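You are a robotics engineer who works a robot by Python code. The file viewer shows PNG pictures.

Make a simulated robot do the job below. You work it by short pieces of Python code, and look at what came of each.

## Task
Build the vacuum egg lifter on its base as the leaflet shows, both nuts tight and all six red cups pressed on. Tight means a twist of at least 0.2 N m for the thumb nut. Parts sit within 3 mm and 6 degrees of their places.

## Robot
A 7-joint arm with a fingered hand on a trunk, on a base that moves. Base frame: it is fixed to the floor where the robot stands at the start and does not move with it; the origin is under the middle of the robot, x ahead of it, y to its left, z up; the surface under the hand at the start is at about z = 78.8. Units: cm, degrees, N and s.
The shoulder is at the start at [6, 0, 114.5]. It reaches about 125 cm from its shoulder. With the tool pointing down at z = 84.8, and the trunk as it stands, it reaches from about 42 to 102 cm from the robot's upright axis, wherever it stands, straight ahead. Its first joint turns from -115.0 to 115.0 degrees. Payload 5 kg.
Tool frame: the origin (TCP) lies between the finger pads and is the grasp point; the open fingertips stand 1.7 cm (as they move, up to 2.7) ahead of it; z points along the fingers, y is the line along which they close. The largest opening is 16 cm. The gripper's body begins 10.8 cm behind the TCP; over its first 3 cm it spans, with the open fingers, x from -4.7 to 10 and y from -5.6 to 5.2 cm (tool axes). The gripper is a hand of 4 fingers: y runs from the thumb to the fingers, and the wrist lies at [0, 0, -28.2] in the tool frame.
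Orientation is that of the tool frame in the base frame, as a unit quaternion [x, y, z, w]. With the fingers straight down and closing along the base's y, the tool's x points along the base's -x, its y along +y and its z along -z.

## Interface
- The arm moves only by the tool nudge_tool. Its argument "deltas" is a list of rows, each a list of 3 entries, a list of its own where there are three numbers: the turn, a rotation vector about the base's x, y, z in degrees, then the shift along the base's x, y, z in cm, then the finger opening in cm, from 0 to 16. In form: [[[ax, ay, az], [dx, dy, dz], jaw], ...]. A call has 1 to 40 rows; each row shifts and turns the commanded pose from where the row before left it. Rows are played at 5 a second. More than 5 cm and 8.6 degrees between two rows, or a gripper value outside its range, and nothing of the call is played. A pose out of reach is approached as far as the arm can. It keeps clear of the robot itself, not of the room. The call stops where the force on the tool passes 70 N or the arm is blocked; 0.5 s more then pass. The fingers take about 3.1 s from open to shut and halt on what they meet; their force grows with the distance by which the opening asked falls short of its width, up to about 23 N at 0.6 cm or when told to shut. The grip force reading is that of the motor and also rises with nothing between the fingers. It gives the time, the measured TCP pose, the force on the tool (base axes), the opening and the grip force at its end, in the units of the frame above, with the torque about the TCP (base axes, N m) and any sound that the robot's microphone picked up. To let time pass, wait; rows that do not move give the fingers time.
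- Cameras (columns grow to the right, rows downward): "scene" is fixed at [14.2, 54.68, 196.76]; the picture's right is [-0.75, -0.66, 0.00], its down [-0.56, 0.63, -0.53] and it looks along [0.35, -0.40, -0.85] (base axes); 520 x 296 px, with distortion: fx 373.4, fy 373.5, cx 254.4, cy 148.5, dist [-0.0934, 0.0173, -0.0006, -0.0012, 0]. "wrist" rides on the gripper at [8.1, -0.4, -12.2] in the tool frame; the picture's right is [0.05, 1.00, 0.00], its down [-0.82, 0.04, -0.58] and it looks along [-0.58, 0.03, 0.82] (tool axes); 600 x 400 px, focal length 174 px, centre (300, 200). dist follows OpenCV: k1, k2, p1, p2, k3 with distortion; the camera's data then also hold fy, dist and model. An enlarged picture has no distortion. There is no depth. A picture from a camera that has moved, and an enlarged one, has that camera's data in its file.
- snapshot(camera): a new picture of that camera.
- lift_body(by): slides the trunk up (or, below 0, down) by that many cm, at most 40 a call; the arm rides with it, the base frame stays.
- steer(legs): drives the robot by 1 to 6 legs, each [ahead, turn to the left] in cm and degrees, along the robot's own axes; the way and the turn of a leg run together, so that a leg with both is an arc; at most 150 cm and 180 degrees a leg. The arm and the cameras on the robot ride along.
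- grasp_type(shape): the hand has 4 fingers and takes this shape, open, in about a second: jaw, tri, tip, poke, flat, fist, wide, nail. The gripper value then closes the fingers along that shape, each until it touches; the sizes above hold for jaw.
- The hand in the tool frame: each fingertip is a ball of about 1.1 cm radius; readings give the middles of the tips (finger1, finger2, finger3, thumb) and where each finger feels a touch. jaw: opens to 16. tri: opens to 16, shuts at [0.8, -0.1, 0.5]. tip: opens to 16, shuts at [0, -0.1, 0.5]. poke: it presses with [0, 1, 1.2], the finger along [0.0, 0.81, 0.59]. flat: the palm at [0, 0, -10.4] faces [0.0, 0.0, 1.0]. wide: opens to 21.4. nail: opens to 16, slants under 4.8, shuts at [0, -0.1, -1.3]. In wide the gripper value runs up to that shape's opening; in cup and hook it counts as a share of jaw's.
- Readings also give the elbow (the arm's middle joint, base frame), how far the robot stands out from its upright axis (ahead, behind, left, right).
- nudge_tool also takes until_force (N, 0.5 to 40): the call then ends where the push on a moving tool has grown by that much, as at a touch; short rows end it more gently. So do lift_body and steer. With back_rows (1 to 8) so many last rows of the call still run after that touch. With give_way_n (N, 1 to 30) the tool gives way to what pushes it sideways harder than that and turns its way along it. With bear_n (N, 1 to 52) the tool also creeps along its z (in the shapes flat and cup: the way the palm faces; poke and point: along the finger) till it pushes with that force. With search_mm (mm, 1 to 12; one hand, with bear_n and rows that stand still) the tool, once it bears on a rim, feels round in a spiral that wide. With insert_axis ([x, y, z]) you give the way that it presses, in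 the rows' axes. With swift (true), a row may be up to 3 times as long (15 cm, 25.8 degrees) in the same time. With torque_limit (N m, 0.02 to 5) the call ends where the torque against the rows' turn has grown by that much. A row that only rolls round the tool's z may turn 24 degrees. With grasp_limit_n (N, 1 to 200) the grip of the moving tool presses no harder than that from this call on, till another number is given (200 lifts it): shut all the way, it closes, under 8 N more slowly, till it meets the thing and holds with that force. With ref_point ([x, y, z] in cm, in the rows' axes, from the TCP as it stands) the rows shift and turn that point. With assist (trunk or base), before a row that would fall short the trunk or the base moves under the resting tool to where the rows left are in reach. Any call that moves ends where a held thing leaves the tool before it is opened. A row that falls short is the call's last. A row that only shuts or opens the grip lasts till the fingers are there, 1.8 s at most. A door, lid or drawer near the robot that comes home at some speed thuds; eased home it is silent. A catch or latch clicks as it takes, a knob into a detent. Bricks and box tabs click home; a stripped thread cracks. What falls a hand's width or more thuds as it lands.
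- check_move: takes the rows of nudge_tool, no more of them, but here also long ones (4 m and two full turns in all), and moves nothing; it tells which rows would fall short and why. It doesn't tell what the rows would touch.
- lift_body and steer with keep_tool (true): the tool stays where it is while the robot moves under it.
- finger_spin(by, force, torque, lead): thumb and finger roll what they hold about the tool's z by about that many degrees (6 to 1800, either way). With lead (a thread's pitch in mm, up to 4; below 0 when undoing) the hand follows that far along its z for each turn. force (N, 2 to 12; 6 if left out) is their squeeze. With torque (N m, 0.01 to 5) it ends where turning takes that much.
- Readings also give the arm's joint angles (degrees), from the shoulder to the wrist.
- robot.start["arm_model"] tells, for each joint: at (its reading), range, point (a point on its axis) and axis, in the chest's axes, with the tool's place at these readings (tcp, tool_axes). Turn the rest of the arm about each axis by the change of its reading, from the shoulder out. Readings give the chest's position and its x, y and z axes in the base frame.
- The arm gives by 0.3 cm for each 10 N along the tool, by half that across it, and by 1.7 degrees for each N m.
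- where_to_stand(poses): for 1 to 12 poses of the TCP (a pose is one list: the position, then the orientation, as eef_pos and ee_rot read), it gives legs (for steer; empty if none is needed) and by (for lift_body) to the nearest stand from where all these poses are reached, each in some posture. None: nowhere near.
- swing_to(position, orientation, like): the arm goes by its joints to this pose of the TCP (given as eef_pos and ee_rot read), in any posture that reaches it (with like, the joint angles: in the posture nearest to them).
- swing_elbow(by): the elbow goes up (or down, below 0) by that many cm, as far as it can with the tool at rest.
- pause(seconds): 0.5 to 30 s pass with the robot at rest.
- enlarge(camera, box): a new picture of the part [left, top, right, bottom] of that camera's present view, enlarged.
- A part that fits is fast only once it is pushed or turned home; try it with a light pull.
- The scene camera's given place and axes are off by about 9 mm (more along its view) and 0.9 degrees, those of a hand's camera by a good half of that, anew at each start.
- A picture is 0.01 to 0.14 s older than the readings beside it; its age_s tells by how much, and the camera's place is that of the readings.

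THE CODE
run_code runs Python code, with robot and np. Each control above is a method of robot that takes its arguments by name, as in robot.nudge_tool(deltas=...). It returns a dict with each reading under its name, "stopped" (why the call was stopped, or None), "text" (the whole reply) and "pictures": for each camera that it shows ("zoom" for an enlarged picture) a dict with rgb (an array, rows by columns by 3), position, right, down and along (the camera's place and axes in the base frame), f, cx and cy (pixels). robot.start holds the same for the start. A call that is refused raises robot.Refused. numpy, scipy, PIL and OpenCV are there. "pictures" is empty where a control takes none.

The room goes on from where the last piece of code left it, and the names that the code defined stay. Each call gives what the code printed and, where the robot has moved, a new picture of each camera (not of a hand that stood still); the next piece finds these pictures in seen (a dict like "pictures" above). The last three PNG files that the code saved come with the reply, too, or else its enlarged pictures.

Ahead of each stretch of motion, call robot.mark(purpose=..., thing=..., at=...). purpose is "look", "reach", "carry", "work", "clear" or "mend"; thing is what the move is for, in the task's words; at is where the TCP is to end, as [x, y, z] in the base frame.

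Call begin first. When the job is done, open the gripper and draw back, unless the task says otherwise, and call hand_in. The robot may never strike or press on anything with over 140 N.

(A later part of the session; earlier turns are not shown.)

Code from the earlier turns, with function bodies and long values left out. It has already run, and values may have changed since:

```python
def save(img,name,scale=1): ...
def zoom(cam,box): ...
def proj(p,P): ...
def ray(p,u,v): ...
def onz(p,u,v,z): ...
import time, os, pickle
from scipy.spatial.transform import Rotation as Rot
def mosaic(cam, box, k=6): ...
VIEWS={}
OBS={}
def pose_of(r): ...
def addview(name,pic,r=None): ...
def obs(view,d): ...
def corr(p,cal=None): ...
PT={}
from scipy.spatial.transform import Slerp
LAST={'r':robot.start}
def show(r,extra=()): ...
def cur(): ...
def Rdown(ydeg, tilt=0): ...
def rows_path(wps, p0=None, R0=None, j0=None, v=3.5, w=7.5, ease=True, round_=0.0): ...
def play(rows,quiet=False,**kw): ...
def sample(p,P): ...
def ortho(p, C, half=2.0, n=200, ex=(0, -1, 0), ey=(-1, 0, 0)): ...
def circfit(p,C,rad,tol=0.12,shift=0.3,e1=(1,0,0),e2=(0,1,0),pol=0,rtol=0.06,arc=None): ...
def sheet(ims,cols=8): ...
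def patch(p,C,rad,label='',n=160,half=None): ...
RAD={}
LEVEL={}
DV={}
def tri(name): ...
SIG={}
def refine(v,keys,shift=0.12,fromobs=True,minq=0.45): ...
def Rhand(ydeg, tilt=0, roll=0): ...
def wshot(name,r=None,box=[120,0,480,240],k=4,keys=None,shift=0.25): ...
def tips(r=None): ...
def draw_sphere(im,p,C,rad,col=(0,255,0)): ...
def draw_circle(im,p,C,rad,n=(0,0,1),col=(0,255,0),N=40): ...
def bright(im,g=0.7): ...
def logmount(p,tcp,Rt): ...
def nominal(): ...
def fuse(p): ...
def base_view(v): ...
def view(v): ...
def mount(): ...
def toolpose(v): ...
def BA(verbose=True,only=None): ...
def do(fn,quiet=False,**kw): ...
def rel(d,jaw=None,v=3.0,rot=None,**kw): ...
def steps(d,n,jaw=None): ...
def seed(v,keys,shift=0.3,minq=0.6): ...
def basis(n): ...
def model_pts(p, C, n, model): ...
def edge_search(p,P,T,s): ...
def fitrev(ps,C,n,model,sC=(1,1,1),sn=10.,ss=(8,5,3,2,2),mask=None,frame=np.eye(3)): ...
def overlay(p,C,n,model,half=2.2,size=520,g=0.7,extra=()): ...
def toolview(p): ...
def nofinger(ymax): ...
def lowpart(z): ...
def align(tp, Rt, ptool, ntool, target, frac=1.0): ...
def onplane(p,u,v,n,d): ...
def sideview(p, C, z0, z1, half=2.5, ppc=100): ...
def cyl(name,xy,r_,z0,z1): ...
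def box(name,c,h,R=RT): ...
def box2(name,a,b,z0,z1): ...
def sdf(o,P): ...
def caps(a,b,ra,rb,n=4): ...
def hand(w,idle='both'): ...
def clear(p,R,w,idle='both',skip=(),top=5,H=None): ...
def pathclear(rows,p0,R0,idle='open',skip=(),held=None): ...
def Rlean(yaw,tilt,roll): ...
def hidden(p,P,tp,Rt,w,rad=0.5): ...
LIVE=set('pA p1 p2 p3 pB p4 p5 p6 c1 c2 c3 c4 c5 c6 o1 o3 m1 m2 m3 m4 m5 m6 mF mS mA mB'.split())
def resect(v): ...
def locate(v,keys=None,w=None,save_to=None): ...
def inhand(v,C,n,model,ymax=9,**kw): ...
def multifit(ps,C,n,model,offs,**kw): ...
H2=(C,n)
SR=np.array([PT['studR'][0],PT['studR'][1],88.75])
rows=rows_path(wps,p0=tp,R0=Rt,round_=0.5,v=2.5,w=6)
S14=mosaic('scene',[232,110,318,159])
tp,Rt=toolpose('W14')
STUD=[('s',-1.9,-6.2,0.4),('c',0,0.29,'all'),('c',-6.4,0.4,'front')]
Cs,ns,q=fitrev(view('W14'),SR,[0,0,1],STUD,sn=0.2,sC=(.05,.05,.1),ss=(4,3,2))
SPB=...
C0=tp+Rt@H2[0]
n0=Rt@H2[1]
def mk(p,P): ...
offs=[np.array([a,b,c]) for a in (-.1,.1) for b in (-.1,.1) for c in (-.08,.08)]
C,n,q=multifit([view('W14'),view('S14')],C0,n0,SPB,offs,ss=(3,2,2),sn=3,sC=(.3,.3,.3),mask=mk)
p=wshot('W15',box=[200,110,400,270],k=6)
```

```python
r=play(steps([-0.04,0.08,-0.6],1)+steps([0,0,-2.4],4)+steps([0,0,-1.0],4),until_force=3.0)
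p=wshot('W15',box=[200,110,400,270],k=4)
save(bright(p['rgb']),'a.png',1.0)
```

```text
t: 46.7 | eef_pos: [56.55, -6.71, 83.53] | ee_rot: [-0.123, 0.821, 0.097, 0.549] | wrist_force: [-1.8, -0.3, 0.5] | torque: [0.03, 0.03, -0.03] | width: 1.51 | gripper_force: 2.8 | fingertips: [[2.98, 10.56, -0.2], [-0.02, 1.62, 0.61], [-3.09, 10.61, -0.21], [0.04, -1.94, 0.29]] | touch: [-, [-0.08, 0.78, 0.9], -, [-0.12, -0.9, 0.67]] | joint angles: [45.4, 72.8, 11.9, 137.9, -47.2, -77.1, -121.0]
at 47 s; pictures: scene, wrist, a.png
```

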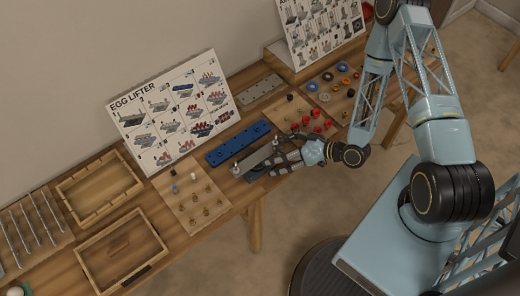

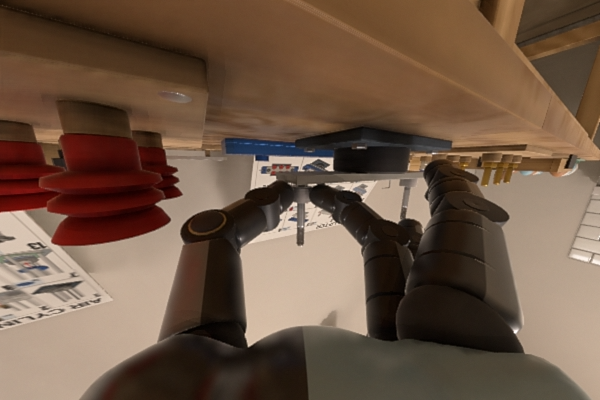

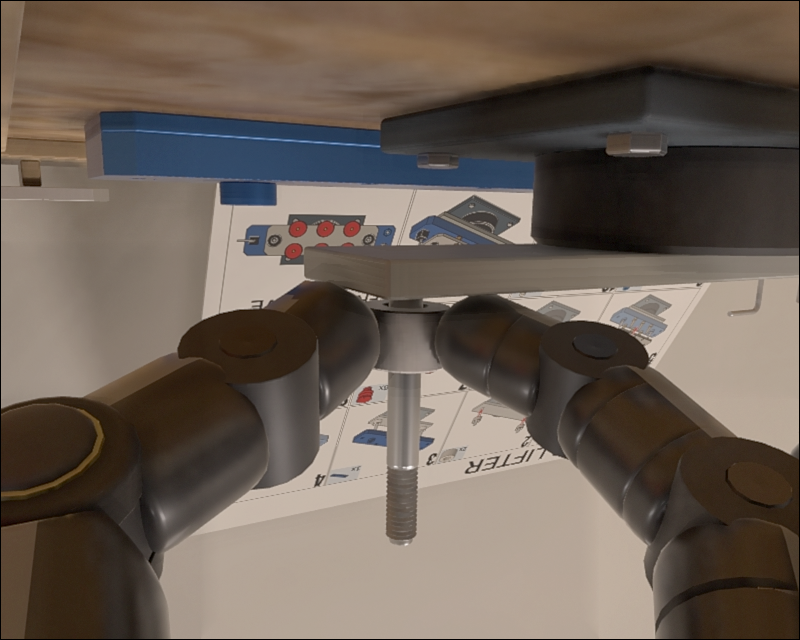

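```python
pt=toolview(VIEWS['W1'])
for nm,uv,x in (('th1',(421,780),1.5),('th2',(208,922),1.9),('f1',(1041,800),1.2),('f2',(1170,945),1.4)):
    print(nm,onplane(pt,uv[0],uv[1],[1,0,0],x))
_hand=hand
def hand(w,idle='both'):
    H=_hand(w,'both' if idle=='jaw' else idle)
    if idle=='jaw':
        F=np.vstack([H['fingertip'],H['finger']]);H['idle1']=F+[3,0,0,0];H['idle3']=F-[3,0,0,0]
    return H
print(hand(7.18)['thumb'][[0,6]],hand(7.18)['finger'][[0,3]])
cyl('spR',SR,1.1,82.3,83.8)
MC=(PT['mA']+PT['mB'])/2;dm=PT['mA']-PT['mB'];yawM=np.degrees(np.arctan2(dm[1],dm[0]))-90;print(MC,yawM)
for roll in (0,-3,-6):
  for w in (6.6,7.2):
    R=Rhand(yawM,0,roll);p=np.array([MC[0],MC[1],79.7])-R@np.array([0,-0.2,0.45])
    print(roll,w,clear(p,R,w,'jaw',top=8,skip=['table']))
tp,Rt=cur()
rows=rows_path([(tp+[0,0,0.6],Rt,3.0,0.6),(tp+[-0.5,-0.2,9],Rt,3.0),([62,-5,97],Slerp([0,1],Rot.from_matrix([Rt,Rdown(yawM)]))(0.45).as_matrix(),5),([MC[0]+0.2,MC[1],97],Rdown(yawM),9)],round_=0.3)
print(len(rows),pathclear(rows,tp,Rt,'both',skip=['spR']));print(robot.check_move(deltas=rows)['text'])
```

```text
th1 [ 1.5   -5.538 -2.233]
th2 [ 1.9   -6.752 -6.206]
f1 [ 1.2    5.935 -1.681]
f2 [ 1.4    6.227 -5.594]
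[[-0.45  -5.74  -2.1    1.25 ]
 [-0.6   -6.899 -5.65   1.5  ]] [[ 0.     6.24  -1.45   1.3  ]
 [ 0.     7.172 -5.3    1.45 ]]
[70.037 -0.028 80.614] -10.012756417126994
0 6.6 [(-0.03, 'thumbtip', 'man'), (0.23, 'fingertip', 'man'), (0.23, 'idle1', 'man'), (0.24, 'idle3', 'man'), (0.35, 'thumbtip', 'baseplate'), (0.4, 'thumbtip', 'pedestal'), (0.45, 'thumb', 'pedestal'), (1.49, 'thumb', 'baseplate')]
0 7.2 [(0.05, 'thumbtip', 'baseplate'), (0.11, 'thumbtip', 'pedestal'), (0.16, 'thumb', 'pedestal'), (0.27, 'thumbtip', 'man'), (0.53, 'fingertip', 'man'), (0.53, 'idle1', 'man'), (0.54, 'idle3', 'man'), (1.43, 'thumb', 'baseplate')]
-3 6.6 [(-0.04, 'thumbtip', 'man'), (0.22, 'idle1', 'man'), (0.23, 'fingertip', 'man'), (0.23, 'idle3', 'man'), (0.4, 'thumbtip', 'baseplate'), (0.62, 'thumbtip', 'pedestal'), (0.67, 'thumb', 'pedestal'), (1.79, 'thumb', 'baseplate')]
-3 7.2 [(0.12, 'thumbtip', 'baseplate'), (0.26, 'thumbtip', 'man'), (0.35, 'thumbtip', 'pedestal'), (0.4, 'thumb', 'pedestal'), (0.52, 'fingertip', 'man'), (0.52, 'idle1', 'man'), (0.53, 'idle3', 'man'), (1.73, 'thumb', 'baseplate')]
-6 6.6 [(-0.03, 'thumbtip', 'man'), (0.2, 'fingertip', 'man'), (0.2, 'idle1', 'man'), (0.21, 'idle3', 'man'), (0.49, 'thumbtip', 'baseplate'), (0.86, 'thumbtip', 'pedestal'), (0.91, 'thumb', 'pedestal'), (1.9, 'idle3', 'leaflet')]
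-6 7.2 [(0.23, 'thumbtip', 'baseplate'), (0.27, 'thumbtip', 'man'), (0.5, 'fingertip', 'man'), (0.5, 'idle1', 'man'), (0.51, 'idle3', 'man'), (0.6, 'thumbtip', 'pedestal'), (0.66, 'thumb', 'pedestal'), (1.63, 'finger', 'leaflet')]
23 [(0.02, ('thumbtip', 'bar'), 0), (0.18, ('fingertip', 'bar'), 0), (0.46, ('thumbtip', 'studR'), 0), (0.66, ('fingertip', 'studR'), 0), (1.08, ('idle1', 'baseplate'), 0), (1.69, ('idle1', 'pedestal'), 1)]
would fall short: row 5, 6, 7, 8, 9, 10, 11, 12, 13, 14 (row 5: joint 4 at its end (1 is at the shoulder); short by 0.4 cm and 2.0 degrees; another posture of the arm reaches the last pose; with assist the robot looks for a place from which the rows are in reach)
fingertips at the last pose, as now bent (base frame): [[81.3, 1.1, 97.2], [71.9, -0.4, 96.4], [80.3, -4.8, 97.2], [68.5, 0.2, 96.7]]
at 47 s; pictures: scene, wrist
```

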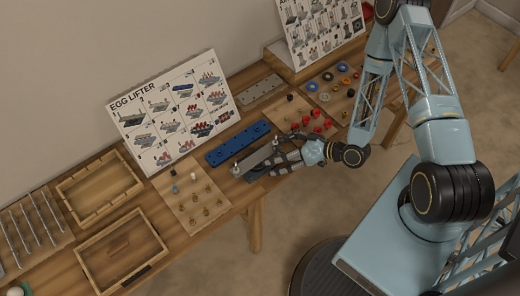

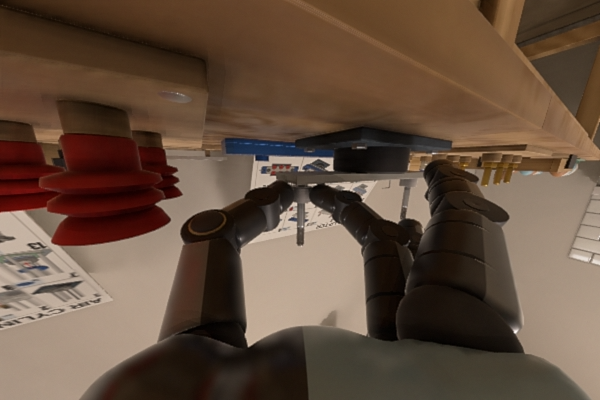

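```python
def hand(w,idle='both'):
    H=_hand(w,'both' if idle=='jaw' else idle)
    I=lambda ys: float(np.interp(w,[0,2,3.8,7.2,16],ys))
    ft=[0,w/2+0.8,0.52];f1=[0,I([2.6,3.61,4.71,5.94,9.3]),-1.5];f2=[0,I([4.6,5.1,5.8,6.25,7.2]),-5.4]
    H['fingertip']=caps(ft,f1,1.08,1.2);H['finger']=np.vstack([caps(f1,f2,1.3,1.45),caps(f2,[0,3.7,-10.4],1.5,1.5)])
    tt=[0,-(w/2+1.2),0.42];t1=[0,-I([2.4,3.25,3.96,5.54,9.5]),-2.15];t2=[0,-I([5,5.5,5.95,6.75,8.8]),-5.8]
    H['thumbtip']=np.vstack([caps(tt,t1,1.32,1.35),[[s,tt[1]-0.1,1.45,0.42] for s in (-.6,.6)]])
    H['thumb']=np.vstack([[[s,t1[1],t1[2],1.25] for s in (-.45,.45)],caps(t1,t2,1.35,1.5),[[s,t2[1],t2[2],1.5] for s in (-.6,.6)],caps(t2,[0,-4,-10.5],1.6,1.7)])
    if idle=='jaw':
        F=np.vstack([H['fingertip'],H['finger']]);H['idle1']=F+[3,0,0,0];H['idle3']=F-[3,0,0,0]
    return H
sl=Slerp([0,1],Rot.from_matrix([Rt,Rdown(yawM)]))
rows=rows_path([(tp+[0,0,0.6],Rt,3.0,0.6),(tp+[0,0,6.8],Rt,3.0,2.5),([60.5,-5.5,92.5],sl(0.12).as_matrix(),3.5),([66,-3,95.5],sl(0.45).as_matrix(),5),([MC[0]+0.2,MC[1],97],Rdown(yawM),9)],round_=0.3)
print(len(rows),pathclear(rows,tp,Rt,'both',skip=['spR']));t=robot.check_move(deltas=rows)['text'];print(t)
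if t.startswith('every'):
    robot.mark(purpose='clear',thing='spacer on the right stud',at=[56.6,-6.8,90.5])
    r=play([[[0,0,0],[0,0,0],2.8]])
    robot.mark(purpose='reach',thing='blue manifold',at=[MC[0],MC[1],80.2])
    r=play(rows)
    r=do('grasp_type',shape='jaw');LAST['jaw']=16
```

```text
23 [(-0.04, ('thumbtip', 'bar'), 0), (0.15, ('fingertip', 'bar'), 0), (0.46, ('thumbtip', 'studR'), 0), (0.66, ('fingertip', 'studR'), 0), (1.06, ('idle1', 'baseplate'), 0), (1.61, ('idle1', 'pedestal'), 1)]
every row is in reach
fingertips at the last pose, as now bent (base frame): [[81.3, 1.0, 97.3], [71.9, -0.4, 96.5], [80.3, -4.9, 97.3], [68.5, 0.2, 96.8]]
t: 48.2 | eef_pos: [56.72, -6.74, 83.62] | ee_rot: [-0.123, 0.821, 0.097, 0.549] | wrist_force: [-0.2, -0.1, -0.7] | mean force: [-0.76, -0.13, 0.28] | torque: [-0.01, -0.01, 0.0] | width: 2.93 | gripper_force: 0.0 | fingertips: [[2.96, 12.4, -1.4], [0.01, 2.43, 0.61], [-2.93, 12.34, -1.42], [0.01, -2.58, 0.41]] | joint angles: [45.4, 72.8, 11.9, 137.9, -47.2, -77.0, -121.0]
t: 53.3 | eef_pos: [70.35, -0.31, 97.08] | ee_rot: [0.764, 0.645, 0.0, 0.001] | wrist_force: [0.0, 0.1, 0.9] | torque: [-0.01, -0.02, 0.0] | width: 8.93 | gripper_force: 0.0 | fingertips: [[3.06, 12.39, -1.52], [-0.01, 5.49, 0.72], [-2.93, 12.56, -1.45], [0.0, -5.73, 0.55]] | joint angles: [34.4, 49.3, 46.6, 106.9, 130.4, -46.3, -131.2]
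t: 54.2 | eef_pos: [70.36, -0.3, 97.07] | ee_rot: [0.764, 0.645, 0.001, 0.0] | wrist_force: [-0.8, -0.8, -0.1] | torque: [0.0, -0.02, 0.02] | width: 16.0 | gripper_force: 0.0 | fingertips: [[3.08, 9.15, 0.62], [0.07, 8.85, 0.66], [-3.03, 9.17, 0.63], [-0.02, -8.88, 0.62]] | joint angles: [34.4, 49.4, 46.7, 106.8, 130.5, -46.5, -131.5]
at 54 s; pictures: scene, wrist
```

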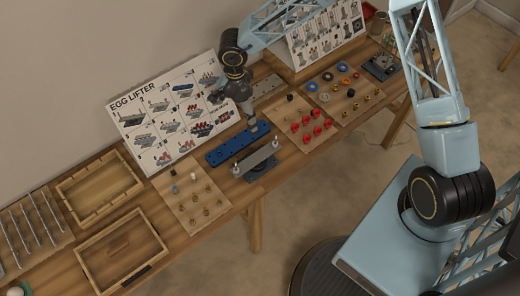

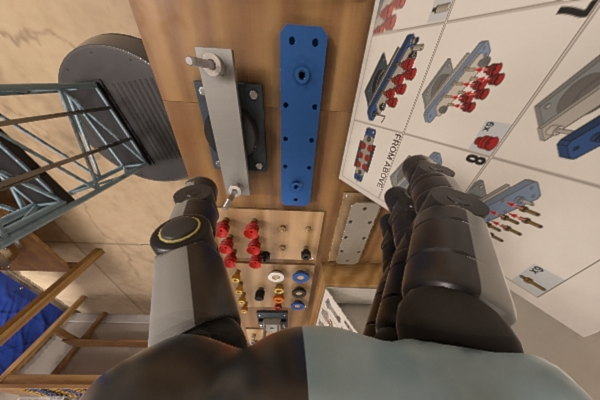

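```python
print(LAST['r']['text'])
p=wshot('W16',box=[170,10,400,290],k=6)
tp,Rt=locate('W16',save_to='b.png')
print(clear(tp+[0,0,-10],Rt,16,'jaw'))
save(bright(p['rgb']),'a.png',0.7)
```

```text
t: 54.2
eef_pos: [70.36, -0.3, 97.07]
ee_rot: [0.764, 0.645, 0.001, 0.0]
wrist_force: [-0.8, -0.8, -0.1]
torque: [0.0, -0.02, 0.02]
width: 16.0
gripper_force: 0.0
shape: jaw
fingertips: [[3.08, 9.15, 0.62], [0.07, 8.85, 0.66], [-3.03, 9.17, 0.63], [-0.02, -8.88, 0.62]]
joint angles: [34.4, 49.4, 46.7, 106.8, 130.5, -46.5, -131.5]
elbow: [40.66, -19.82, 154.98]
trunk travel left (down, up): [-60.1, 38.9]
robot x, y, heading: [-0.09, 0.06, 0.2]
stands out: [81.2, 31.0, 35.0, 35.0]
chest position: [0.03, -0.01, 124.6]
chest axes: [[1.0, 0.0, -0.0001], [0.0, 1.0, 0.0], [0.0001, 0.0, 1.0]]
W16 n 25 rms 0.58 dropped [] DV [-0.091 -0.019 -0.089 -0.004  0.078 -0.039] tcp [70.305 -0.24  97.119]
[(2.49, 'idle3', 'leaflet'), (2.52, 'fingertip', 'leaflet'), (2.54, 'idle1', 'leaflet'), (2.87, 'finger', 'leaflet'), (2.89, 'thumbtip', 'bar')]
at 54 s; pictures: b.png, a.png
```

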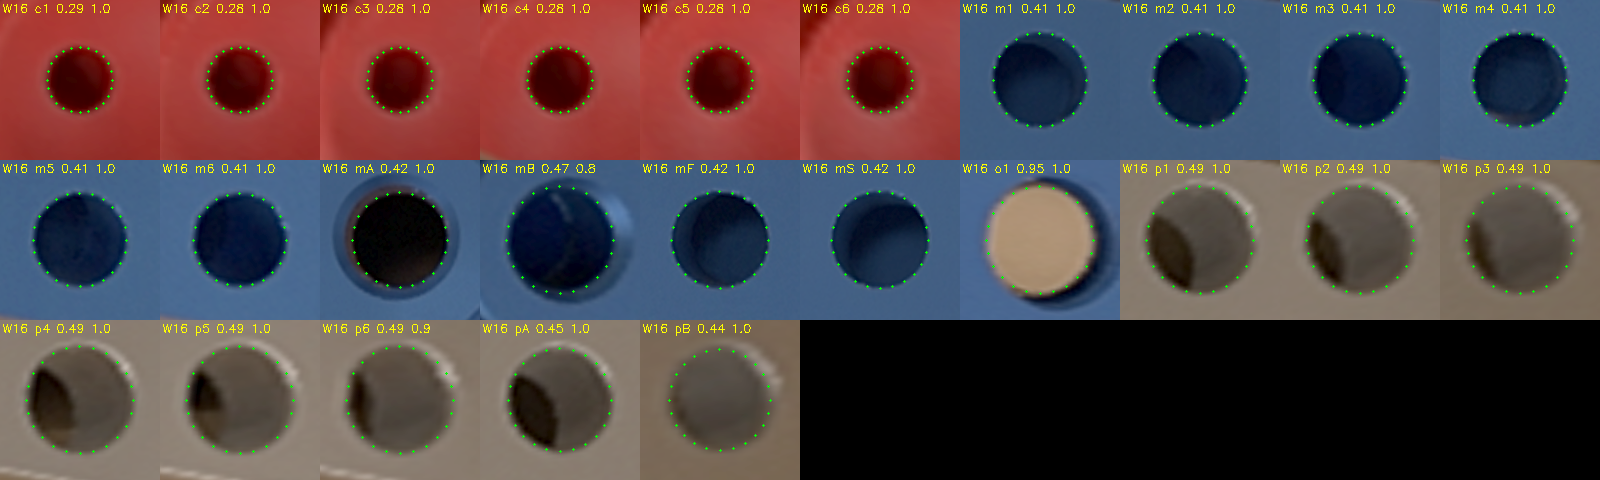

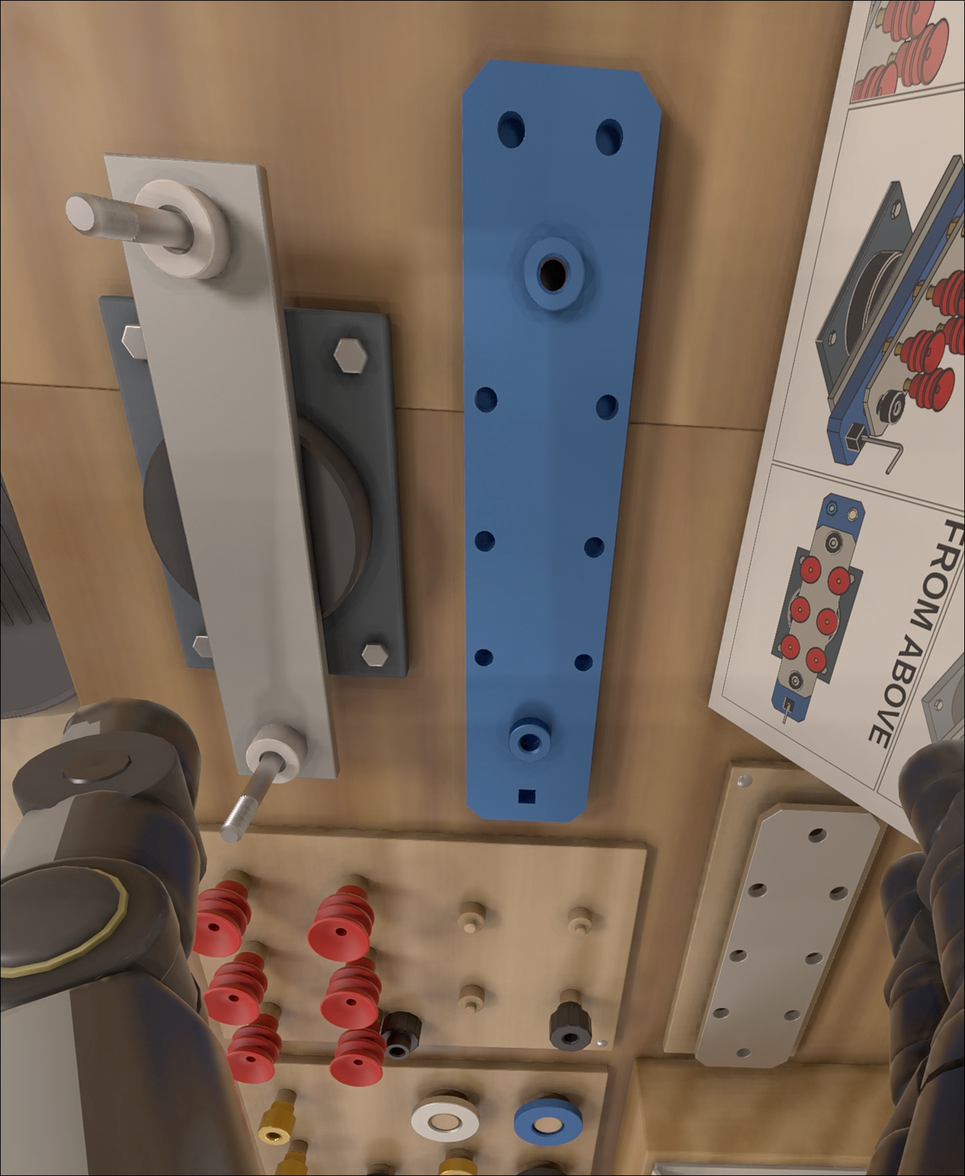

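```python
obs('W16',{k:np.array(v)/.7 for k,v in dict(studL=(80,213),studR=(231,832),bLb=(350,355),bRb=(375,654),msq=(527,796),spl=(743,781),srf=(601,1043)).items()})
obs('W6',dict(bLb=np.array((681,412))/.62,bRb=np.array((672,613))/.62));obs('W9',dict(bR=np.array((1223,122))/.7,bRb=np.array((1211,391))/.7))
LEVEL['bLb']=LEVEL['bRb']='bolt'
for k in ('bLb','bRb','bR','spl','srf','msq'):
    for v in OBS[k]: SIG[k,v]=max(SIG.get((k,v),1),1.5)
t0=time.time();BA(only='studL studR mA mB m1 m3 m4 m6 mF mS msq bLb bRb'.split());print(time.time()-t0)
r=do('lift_body',by=-10)
p=wshot('W17',box=[200,0,400,270],k=6)
tp,Rt=locate('W17',keys='m1 m2 m3 m4 m5 m6 mB c1 c2'.split())
MC=(PT['mA']+PT['mB'])/2;dm=PT['m1']+PT['m4']-PT['m3']-PT['m6'];yawM=np.degrees(np.arctan2(dm[1],dm[0]))-90;print(MC,yawM)
Rm_=Rhand(yawM,0,-0.5);pg=np.array([MC[0],MC[1],79.7])-Rm_@np.array([0,-0.1,0.5]);print(pg)
rows=rows_path([(pg+[0,0,5.5],Rm_,9.5,0.45),(pg+[0,0,3.5],Rm_,7.4,0.7),(pg+[0,0,1.0],Rm_,7.2,1.2)],p0=tp,R0=Rt)
print(len(rows),pathclear(rows,tp,Rt,'jaw'))
```

```text
{'scene': array([-0.243, -0.465,  1.402,  0.54 ,  0.253, -0.05 ]), 'wrist': array([-0.203, -0.157, -0.496,  0.447,  0.037,  0.265])} mount [  8.487  -0.634 -12.547] sd [0.031 0.036 0.048]
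{'bolt': 79.348, 'boss': 80.56, 'cup': 82.597, 'g': 82.037, 'man': 79.858, 'plate': 80.67, 'stem': 83.536, 'stud': 88.725, 'tray': 78.846}
{'W10': array([-0.023, -0.019, -0.034,  0.01 , -0.018,  0.016]), 'W11': array([ 0.003,  0.001,  0.039, -0.005,  0.005,  0.002]), 'W14': array([ 0.043, -0.013,  0.008, -0.057,  0.006, -0.009]), 'W16': array([-0.036, -0.002, -0.085,  0.006,  0.015, -0.036])}
studL [61.036 10.875 88.727] S0:1.4 W0:1.2 W7:0.4 W16:0.6
studR [57.991 -6.453 88.723] S0:0.7 W6:1.6 W14:0.5 W16:3.5
mB [68.509 -8.713 80.563] W1:0.3 S0:0.3 W14:2.2 W16:0.4
m3 [71.349 -5.352 79.86 ] W1:0.2 S0:0.1 W9:0.1 W14:0.8 W16:0.2
msq [ 67.891 -12.143  79.856] S0:0.8 W2:0.5 W6:0.5 W7:0.9 W14:1.4 W16:0.3
mA [71.579  8.617 80.557] S0:0.3 W6:0.4 W7:0.6 W8:0.5 W16:1.5
m1 [73.09   4.49  79.857] S0:0.1 W6:0.1 W7:0.2 W8:0.1 W14:0.6 W16:0.3
m4 [68.759  5.261 79.859] S0:0.2 W6:0.1 W8:0.1 W16:0.1
m6 [67.013 -4.586 79.861] S0:0.1 W9:0.1 W16:0.1
mF [70.721 12.33  79.858] S0:0.2 W6:0.2 W7:0.2 W8:0.2 W16:0.2
mS [73.675 11.803 79.858] S0:0.2 W6:0.2 W7:0.2 W8:0.2 W16:0.3
bLb [64.142  7.196 79.348] W16:0.6 W6:0.7
bRb [62.131 -4.048 79.346] W16:0.4 W6:1.0 W9:0.6
large: [('studR', 'W16', 3.5), ('mA', 'W16', 1.5)]
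8.250463962554932
t: 56.0 | eef_pos: [70.39, -0.19, 87.04] | ee_rot: [0.764, 0.645, 0.001, 0.0] | wrist_force: [1.1, 0.3, -0.5] | torque: [0.01, 0.03, 0.0] | width: 15.92 | gripper_force: 0.0 | fingertips: [[3.08, 9.15, 0.62], [-0.02, 9.11, 0.7], [-3.02, 9.06, 0.61], [-0.08, -9.18, 0.38]] | joint angles: [34.2, 49.5, 46.4, 106.8, 130.5, -46.3, -131.4]
W17 n 7 rms 0.15 dropped [] DV [ 0.004  0.023  0.012 -0.011  0.006  0.001] tcp [70.36  -0.21  87.103]
[70.044 -0.048 80.56 ] -10.04230604884009
[70.147 -0.066 80.199]
10 [(0.51, ('thumbtip', 'baseplate'), 9), (0.59, ('thumbtip', 'man'), 9), (0.61, ('idle1', 'man'), 9), (0.62, ('fingertip', 'man'), 9), (0.62, ('idle3', 'man'), 9), (0.73, ('thumbtip', 'pedestal'), 8)]
at 56 s; pictures: scene, wrist, 327_zoom.png, 328_zoom.png, 329_zoom.png
```

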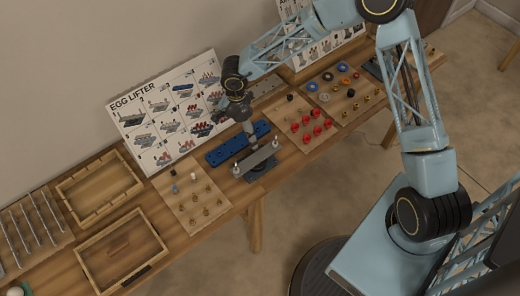

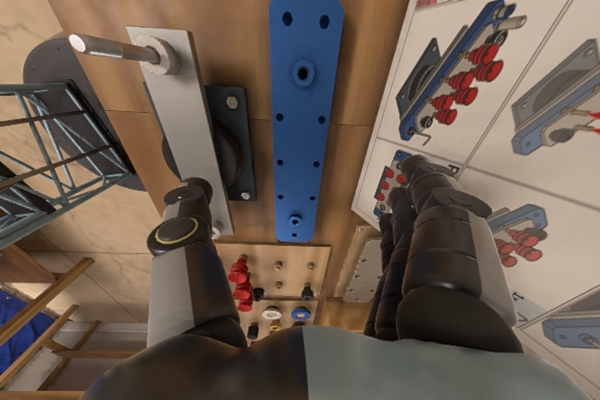

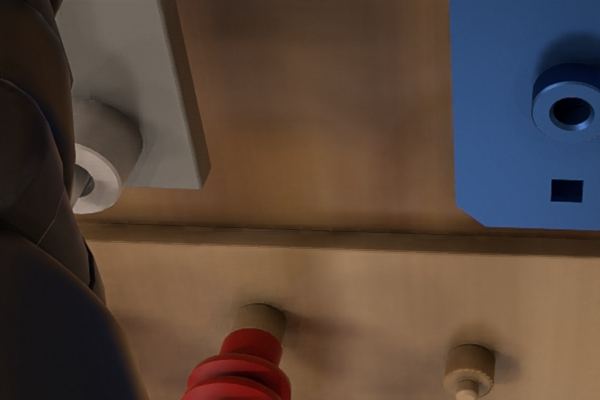

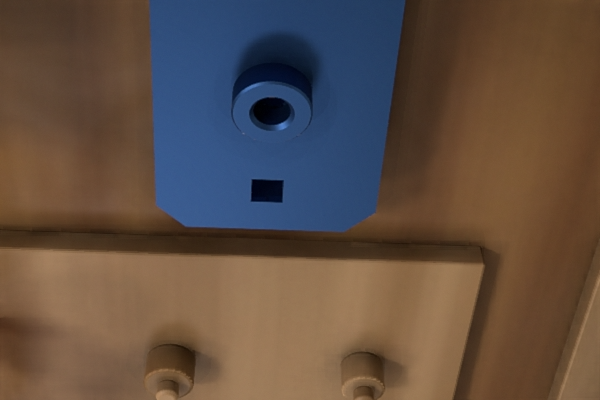

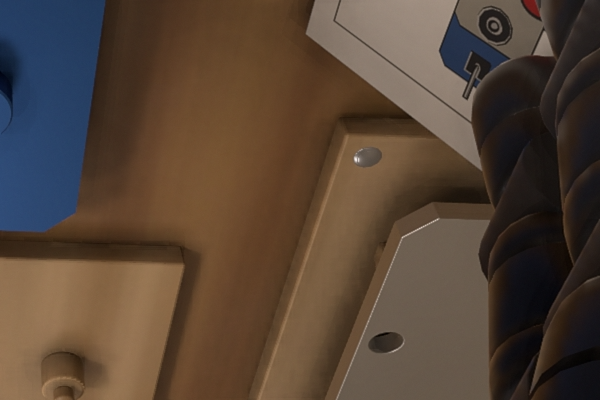

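```python
_rows_path=rows_path
def rows_path(wps,p0=None,R0=None,j0=None,v=3.5,**kw):
    if p0 is None: p0,R0=cur()
    if j0 is None: j0=LAST.get('jaw',LAST['r']['width'])
    W=[];pp_=np.array(p0,float);jj=j0
    for a in wps:
        vv=a[3] if len(a)>3 else v;L=np.linalg.norm(np.array(a[0])-pp_);j=jj if a[2] is None else a[2]
        if abs(j-jj)>1e-6 and L>1e-3: vv=min(vv,L/(abs(j-jj)/1.0))
        W.append((a[0],a[1],a[2],vv));pp_=np.array(a[0],float);jj=j
    return _rows_path(W,p0=p0,R0=R0,j0=j0,v=v,**kw)
def dummy(): save(np.zeros((8,8,3)),'a.png')
rows=rows_path([(pg+[0,0,4.6],Rm_,9.0),(pg+[0,0,3.6],Rm_,7.3),(pg+[0,0,1.0],Rm_,7.2,1.0)],p0=tp,R0=Rt)
print(len(rows),pathclear(rows,tp,Rt,'jaw'))
r=play(rows)
r=play(steps([0,0,-1.2],6),until_force=2.0)
p=wshot('W18',box=[180,100,420,260],k=4)
save(bright(p['rgb']),'a.png',1.2)
```

```text
13 [(0.51, ('thumbtip', 'baseplate'), 12), (0.59, ('thumbtip', 'man'), 12), (0.61, ('idle1', 'man'), 12), (0.62, ('fingertip', 'man'), 12), (0.62, ('idle3', 'man'), 12), (0.74, ('thumbtip', 'pedestal'), 11)]
t: 59.0 | eef_pos: [70.26, 0.06, 81.52] | ee_rot: [0.767, 0.642, 0.001, 0.003] | wrist_force: [0.1, -0.5, 10.6] | torque: [-0.15, -0.48, 0.0] | width: 7.28 | gripper_force: 0.0 | fingertips: [[3.0, 4.75, 0.58], [0.05, 4.64, 0.6], [-2.95, 4.58, 0.6], [0.02, -5.0, 0.43]] | touch: [[3.09, 4.72, 1.81], [0.07, 4.72, 1.8], [-2.9, 4.67, 1.83], -] | joint angles: [31.7, 53.5, 42.8, 106.8, 125.6, -42.3, -127.1]
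t: 59.9 | eef_pos: [70.27, 0.08, 81.68] | ee_rot: [0.766, 0.642, 0.001, 0.002] | wrist_force: [-0.9, -0.4, 3.5] | torque: [-0.01, -0.12, -0.06] | width: 7.24 | gripper_force: 0.0 | fingertips: [[3.01, 4.72, 0.68], [-0.06, 4.75, 0.66], [-3.05, 4.7, 0.68], [0.03, -4.91, 0.51]] | touch: [[3.09, 4.78, 1.92], [0.1, 4.83, 1.93], [-3.1, 4.75, 1.9], -] | joint angles: [31.5, 53.1, 42.5, 106.8, 126.5, -42.3, -127.8] | stopped in row 2: the force on the tool changed by as much as was asked; the commanded pose now lies on the row's line, as far along as the tool got
at 60 s; pictures: scene, wrist, a.png
```

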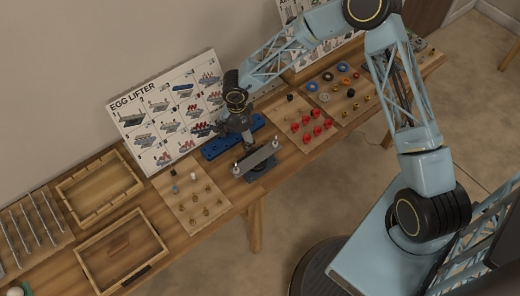

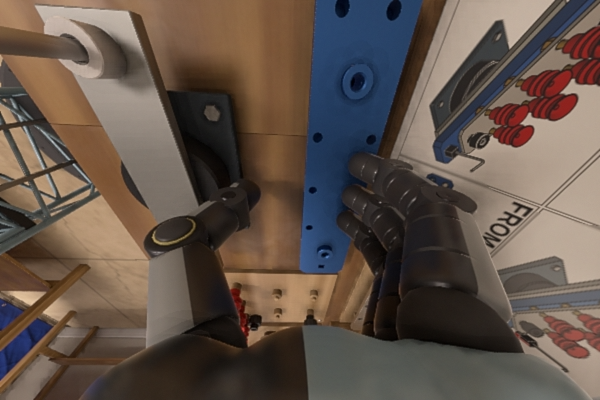

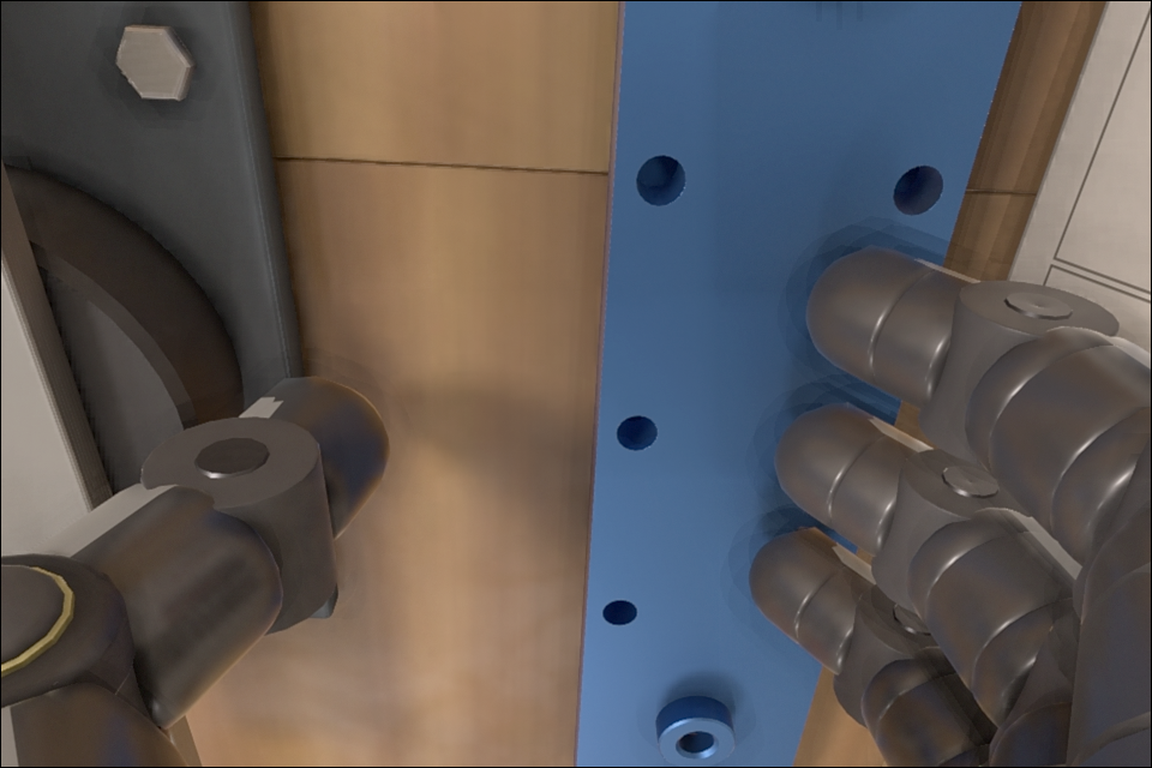

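```python
print(LAST['r']['text'])
S18=mosaic('scene',[140,60,390,245]);addview('S18',S18)
save(S18['rgb'],'a.png')
```

```text
t: 59.9
eef_pos: [70.27, 0.08, 81.68]
ee_rot: [0.766, 0.642, 0.001, 0.002]
wrist_force: [-0.9, -0.4, 3.5]
torque: [-0.01, -0.12, -0.06]
width: 7.24
gripper_force: 0.0
shape: jaw
fingertips: [[3.01, 4.72, 0.68], [-0.06, 4.75, 0.66], [-3.05, 4.7, 0.68], [0.03, -4.91, 0.51]]
touch: [[3.09, 4.78, 1.92], [0.1, 4.83, 1.93], [-3.1, 4.75, 1.9], -]
joint angles: [31.5, 53.1, 42.5, 106.8, 126.5, -42.3, -127.8]
elbow: [43.16, -19.56, 142.23]
joints allow a turn about the tool's z of: [320.0, -50.0]
trunk travel left (down, up): [-50.4, 48.6]
robot x, y, heading: [-0.09, 0.06, 0.2]
stands out: [79.3, 31.0, 35.0, 35.0]
chest position: [-0.07, 0.1, 114.66]
chest axes: [[1.0, 0.0, 0.0001], [0.0, 1.0, -0.0001], [-0.0001, 0.0001, 1.0]]
stopped in row 2: the force on the tool changed by as much as was asked; the commanded pose now lies on the row's line, as far along as the tool got
at 60 s; pictures: a.png
```

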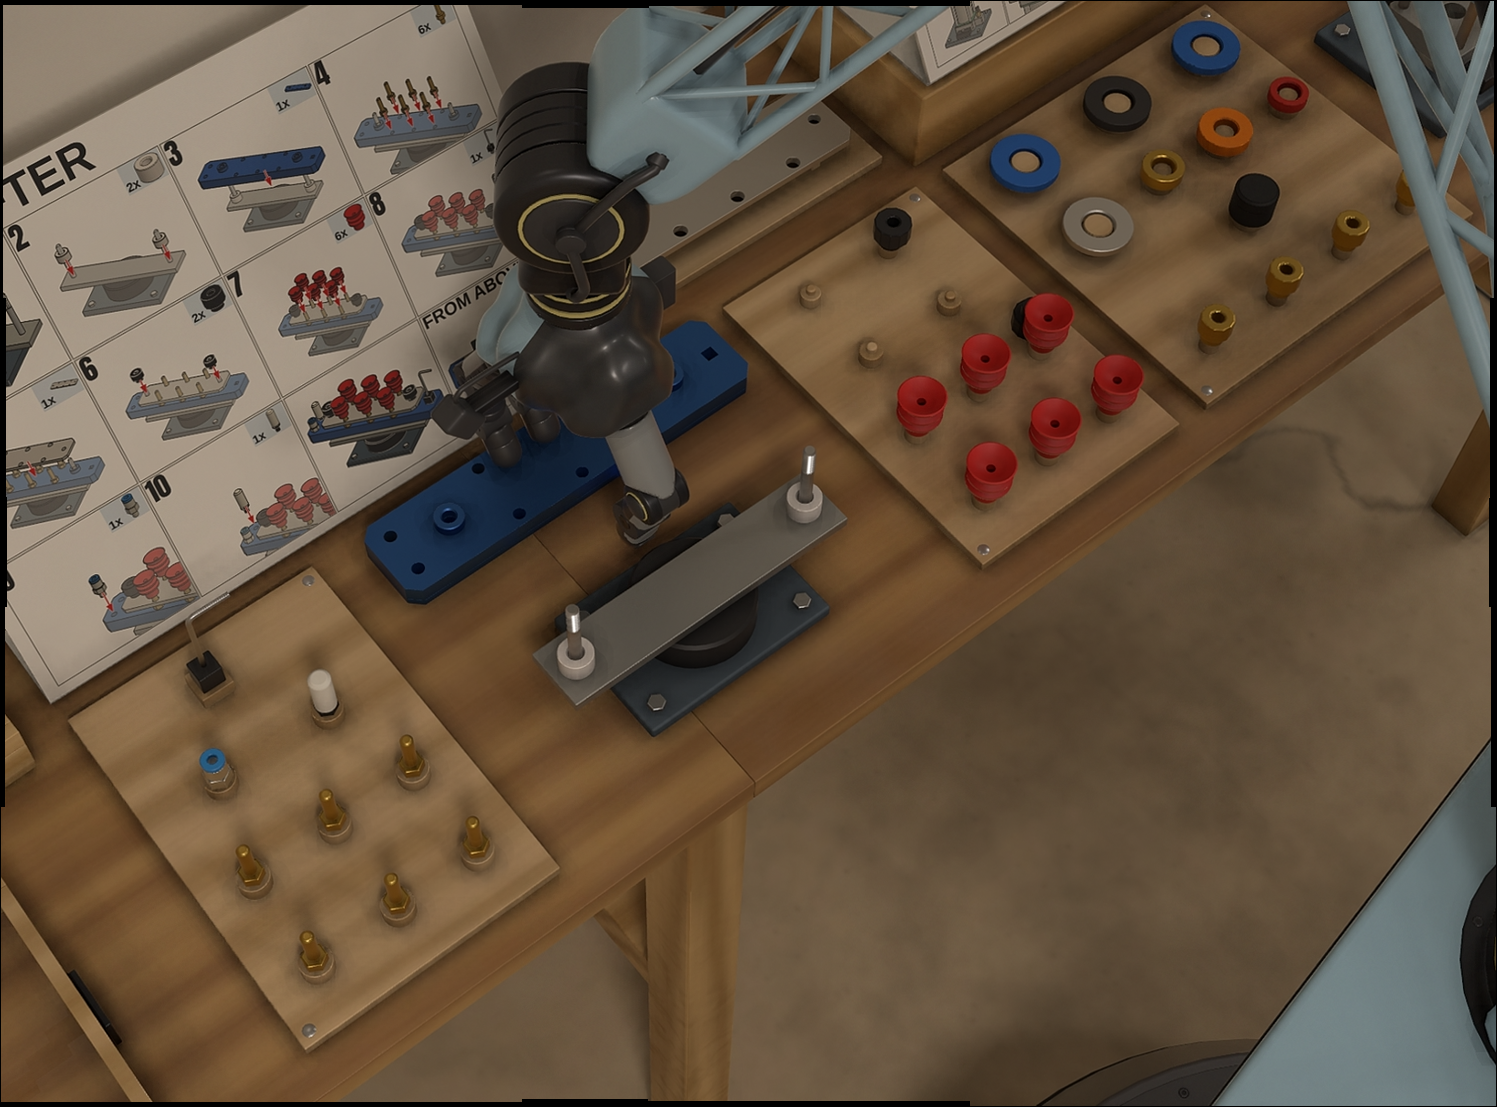

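```python
MK='m1 m2 m3 m4 m5 m6 mA mB mF mS msq'.split()
LIVE-=set(MK)
# the manifold's own frame: u across (away from the robot), v along (to the left), origin at the middle of its top face
MLOC={'m1':(2.2,5,0),'m2':(2.2,0,0),'m3':(2.2,-5,0),'m4':(-2.2,5,0),'m5':(-2.2,0,0),'m6':(-2.2,-5,0),'mA':(0,8.8,0.7),'mB':(0,-8.8,0.7)}
Rz=lambda a:Rot.from_euler('z',a,degrees=True).as_matrix()
M0=np.mean([PT[k] for k in 'm1 m2 m3 m4 m5 m6'.split()],0)
for k in MK: print(k,(PT[k]-M0)@Rz(yawM))
MLOC.update(mF=(-1.5,12.3,0),mS=(1.5,12.3,0),msq=(0,-12.3,0))
s=view('S18');pts={}
for k,uv in dict(mF=(418,568),mS=(390,536),m1=(478,468),m4=(519,513),m5=(582,472)).items():
    pts[k],rr,q=circfit(s,onz(s,*uv,M0[2]),0.41,shift=0.15,pol=1)
pts['msq']=onz(s,709.5,353.5,M0[2])
def fit2d(pts,loc):
    A=np.array([loc[k][:2] for k in pts]);B=np.array([pts[k][:2] for k in pts]);a=A-A.mean(0);b=B-B.mean(0)
    th=np.arctan2((a[:,0]*b[:,1]-a[:,1]*b[:,0]).sum(),(a*b).sum());R=Rz(np.degrees(th))[:2,:2];t=B.mean(0)-R@A.mean(0)
    return t,np.degrees(th),np.linalg.norm(A@R.T+t-B,axis=1)
t,yawM,e=fit2d(pts,MLOC);print(t,yawM,e,'moved',t-M0[:2])
MC=np.array([t[0],t[1],M0[2]])
box('man',[t[0],t[1],79.05],[3.0,13.9,0.8],Rz(yawM));cyl('bossA',MC+Rz(yawM)@[0,8.8,0],1.1,79,80.6);cyl('bossB',MC+Rz(yawM)@[0,-8.8,0],1.1,79,80.6)
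w16=view('W16');print('leaflet edge',onz(w16,710/.7,705/.7,78.25),onz(w16,851/.7,2/.7,78.25))
obs('W16',dict(lf1=np.array((710,705))/.7));obs('S0',dict(lf1=(604,357)));print(tri('lf1'));OBS.pop('lf1')
for roll in (0,3,6):
  for w in (6.4,6.8,7.2):
    R=Rhand(yawM,0,roll);p=np.array([MC[0],MC[1],79.65])-R@np.array([0,-0.1,0.5])
    print(roll,w,clear(p,R,w,'jaw',top=8,skip=['table']))
```

```text
m1 [ 2.2    4.998 -0.001]
m2 [ 2.201 -0.004 -0.   ]
m3 [ 2.202 -4.997  0.001]
m4 [-2.199  5.002 -0.   ]
m5 [-2.205  0.001 -0.002]
m6 [-2.201 -4.999  0.002]
mA [-0.007  8.799  0.699]
mB [-0.008 -8.802  0.704]
mF [-1.499 12.304 -0.001]
mS [ 1.502 12.301 -0.001]
msq [ -0.019 -12.287  -0.003]
[73.453 -0.891] -9.423279236364039 [0.014 0.006 0.006 0.013 0.003 0.028] moved [ 3.401 -0.844]
leaflet edge [77.188 -9.024 78.25 ] [81.186 14.168 78.25 ]
[77.128 -8.868 78.576]
0 6.4 [(-0.34, 'idle3', 'leaflet'), (-0.31, 'finger', 'leaflet'), (-0.28, 'idle1', 'leaflet'), (-0.21, 'fingertip', 'leaflet'), (-0.02, 'thumbtip', 'man'), (0.02, 'fingertip', 'man'), (0.02, 'idle1', 'man'), (0.02, 'idle3', 'man')]
0 6.8 [(-0.46, 'idle3', 'leaflet'), (-0.43, 'finger', 'leaflet'), (-0.4, 'idle1', 'leaflet'), (-0.33, 'fingertip', 'leaflet'), (0.18, 'thumbtip', 'man'), (0.22, 'fingertip', 'man'), (0.22, 'idle1', 'man'), (0.22, 'idle3', 'man')]
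0 7.2 [(-0.59, 'idle3', 'leaflet'), (-0.56, 'finger', 'leaflet'), (-0.53, 'idle1', 'leaflet'), (-0.46, 'fingertip', 'leaflet'), (0.38, 'thumbtip', 'man'), (0.42, 'fingertip', 'man'), (0.42, 'idle1', 'man'), (0.42, 'idle3', 'man')]
3 6.4 [(-0.09, 'idle3', 'leaflet'), (-0.06, 'finger', 'leaflet'), (-0.03, 'idle1', 'leaflet'), (-0.02, 'thumbtip', 'man'), (0.02, 'fingertip', 'man'), (0.02, 'idle1', 'man'), (0.02, 'idle3', 'man'), (0.04, 'fingertip', 'leaflet')]
3 6.8 [(-0.21, 'idle3', 'leaflet'), (-0.18, 'finger', 'leaflet'), (-0.15, 'idle1', 'leaflet'), (-0.08, 'fingertip', 'leaflet'), (0.18, 'thumbtip', 'man'), (0.22, 'fingertip', 'man'), (0.22, 'idle1', 'man'), (0.22, 'idle3', 'man')]
3 7.2 [(-0.33, 'idle3', 'leaflet'), (-0.3, 'finger', 'leaflet'), (-0.27, 'idle1', 'leaflet'), (-0.2, 'fingertip', 'leaflet'), (0.38, 'thumbtip', 'man'), (0.41, 'fingertip', 'man'), (0.41, 'idle1', 'man'), (0.41, 'idle3', 'man')]
6 6.4 [(-0.04, 'thumbtip', 'man'), (0.02, 'fingertip', 'man'), (0.02, 'idle1', 'man'), (0.02, 'idle3', 'man'), (0.17, 'idle3', 'leaflet'), (0.2, 'finger', 'leaflet'), (0.23, 'idle1', 'leaflet'), (0.3, 'fingertip', 'leaflet')]
6 6.8 [(0.05, 'idle3', 'leaflet'), (0.08, 'finger', 'leaflet'), (0.11, 'idle1', 'leaflet'), (0.16, 'thumbtip', 'man'), (0.18, 'fingertip', 'leaflet'), (0.22, 'fingertip', 'man'), (0.22, 'idle1', 'man'), (0.22, 'idle3', 'man')]
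6 7.2 [(-0.07, 'idle3', 'leaflet'), (-0.04, 'finger', 'leaflet'), (-0.01, 'idle1', 'leaflet'), (0.06, 'fingertip', 'leaflet'), (0.36, 'thumbtip', 'man'), (0.42, 'fingertip', 'man'), (0.42, 'idle1', 'man'), (0.42, 'idle3', 'man')]
at 60 s; pictures: none, as the robot has not moved
```

```python
robot.mark(purpose='mend',thing='blue manifold, drawn clear of the leaflet',at=[69.2,0.25,81.6])
yv=Rdown(yawM)[:,1]
rows=[[[0,0,0],[0,0,0],7.2]]*2+[[[0,0,0],(-0.08*yv).tolist(),float(j)] for j in np.linspace(6.8,5.0,5)]
r=play(rows,bear_n=12,grasp_limit_n=200)
def manpose(v,guess,keys='mF mS m1 m4 m5 m6 m3 m2'.split(),shift=0.6,z=None):
    s=view(v);pts={}
    t,yw=guess
    for k in keys:
        P=np.array([t[0],t[1],MC[2] if z is None else z])+Rz(yw)@np.array(MLOC[k])
        C,rr,q=circfit(s,P,0.41,shift=shift,pol=1)
        if q>0.9 and abs(rr-0.415)<0.03: pts[k]=C
    t,yw,e=fit2d(pts,MLOC);print(list(pts),t,yw,e);return t,yw
S19=mosaic('scene',[198,110,284,170]);addview('S19',S19);save(S19['rgb'],'a.png',2)
```

```text
t: 62.4 | eef_pos: [69.73, 0.02, 81.62] | ee_rot: [0.766, 0.642, 0.001, 0.002] | wrist_force: [-1.1, -0.1, 12.3] | torque: [-0.07, -0.4, 0.01] | width: 4.8 | gripper_force: 0.0 | fingertips: [[2.97, 3.31, 0.55], [0.03, 3.36, 0.61], [-3.02, 3.43, 0.65], [-0.03, -3.67, 0.43]] | touch: [[3.64, 3.15, 1.77], [0.06, 3.3, 1.8], [-2.69, 3.36, 1.85], -] | joint angles: [31.6, 52.9, 42.4, 107.4, 126.1, -42.0, -127.3]
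at 62 s; pictures: scene, wrist, a.png
```

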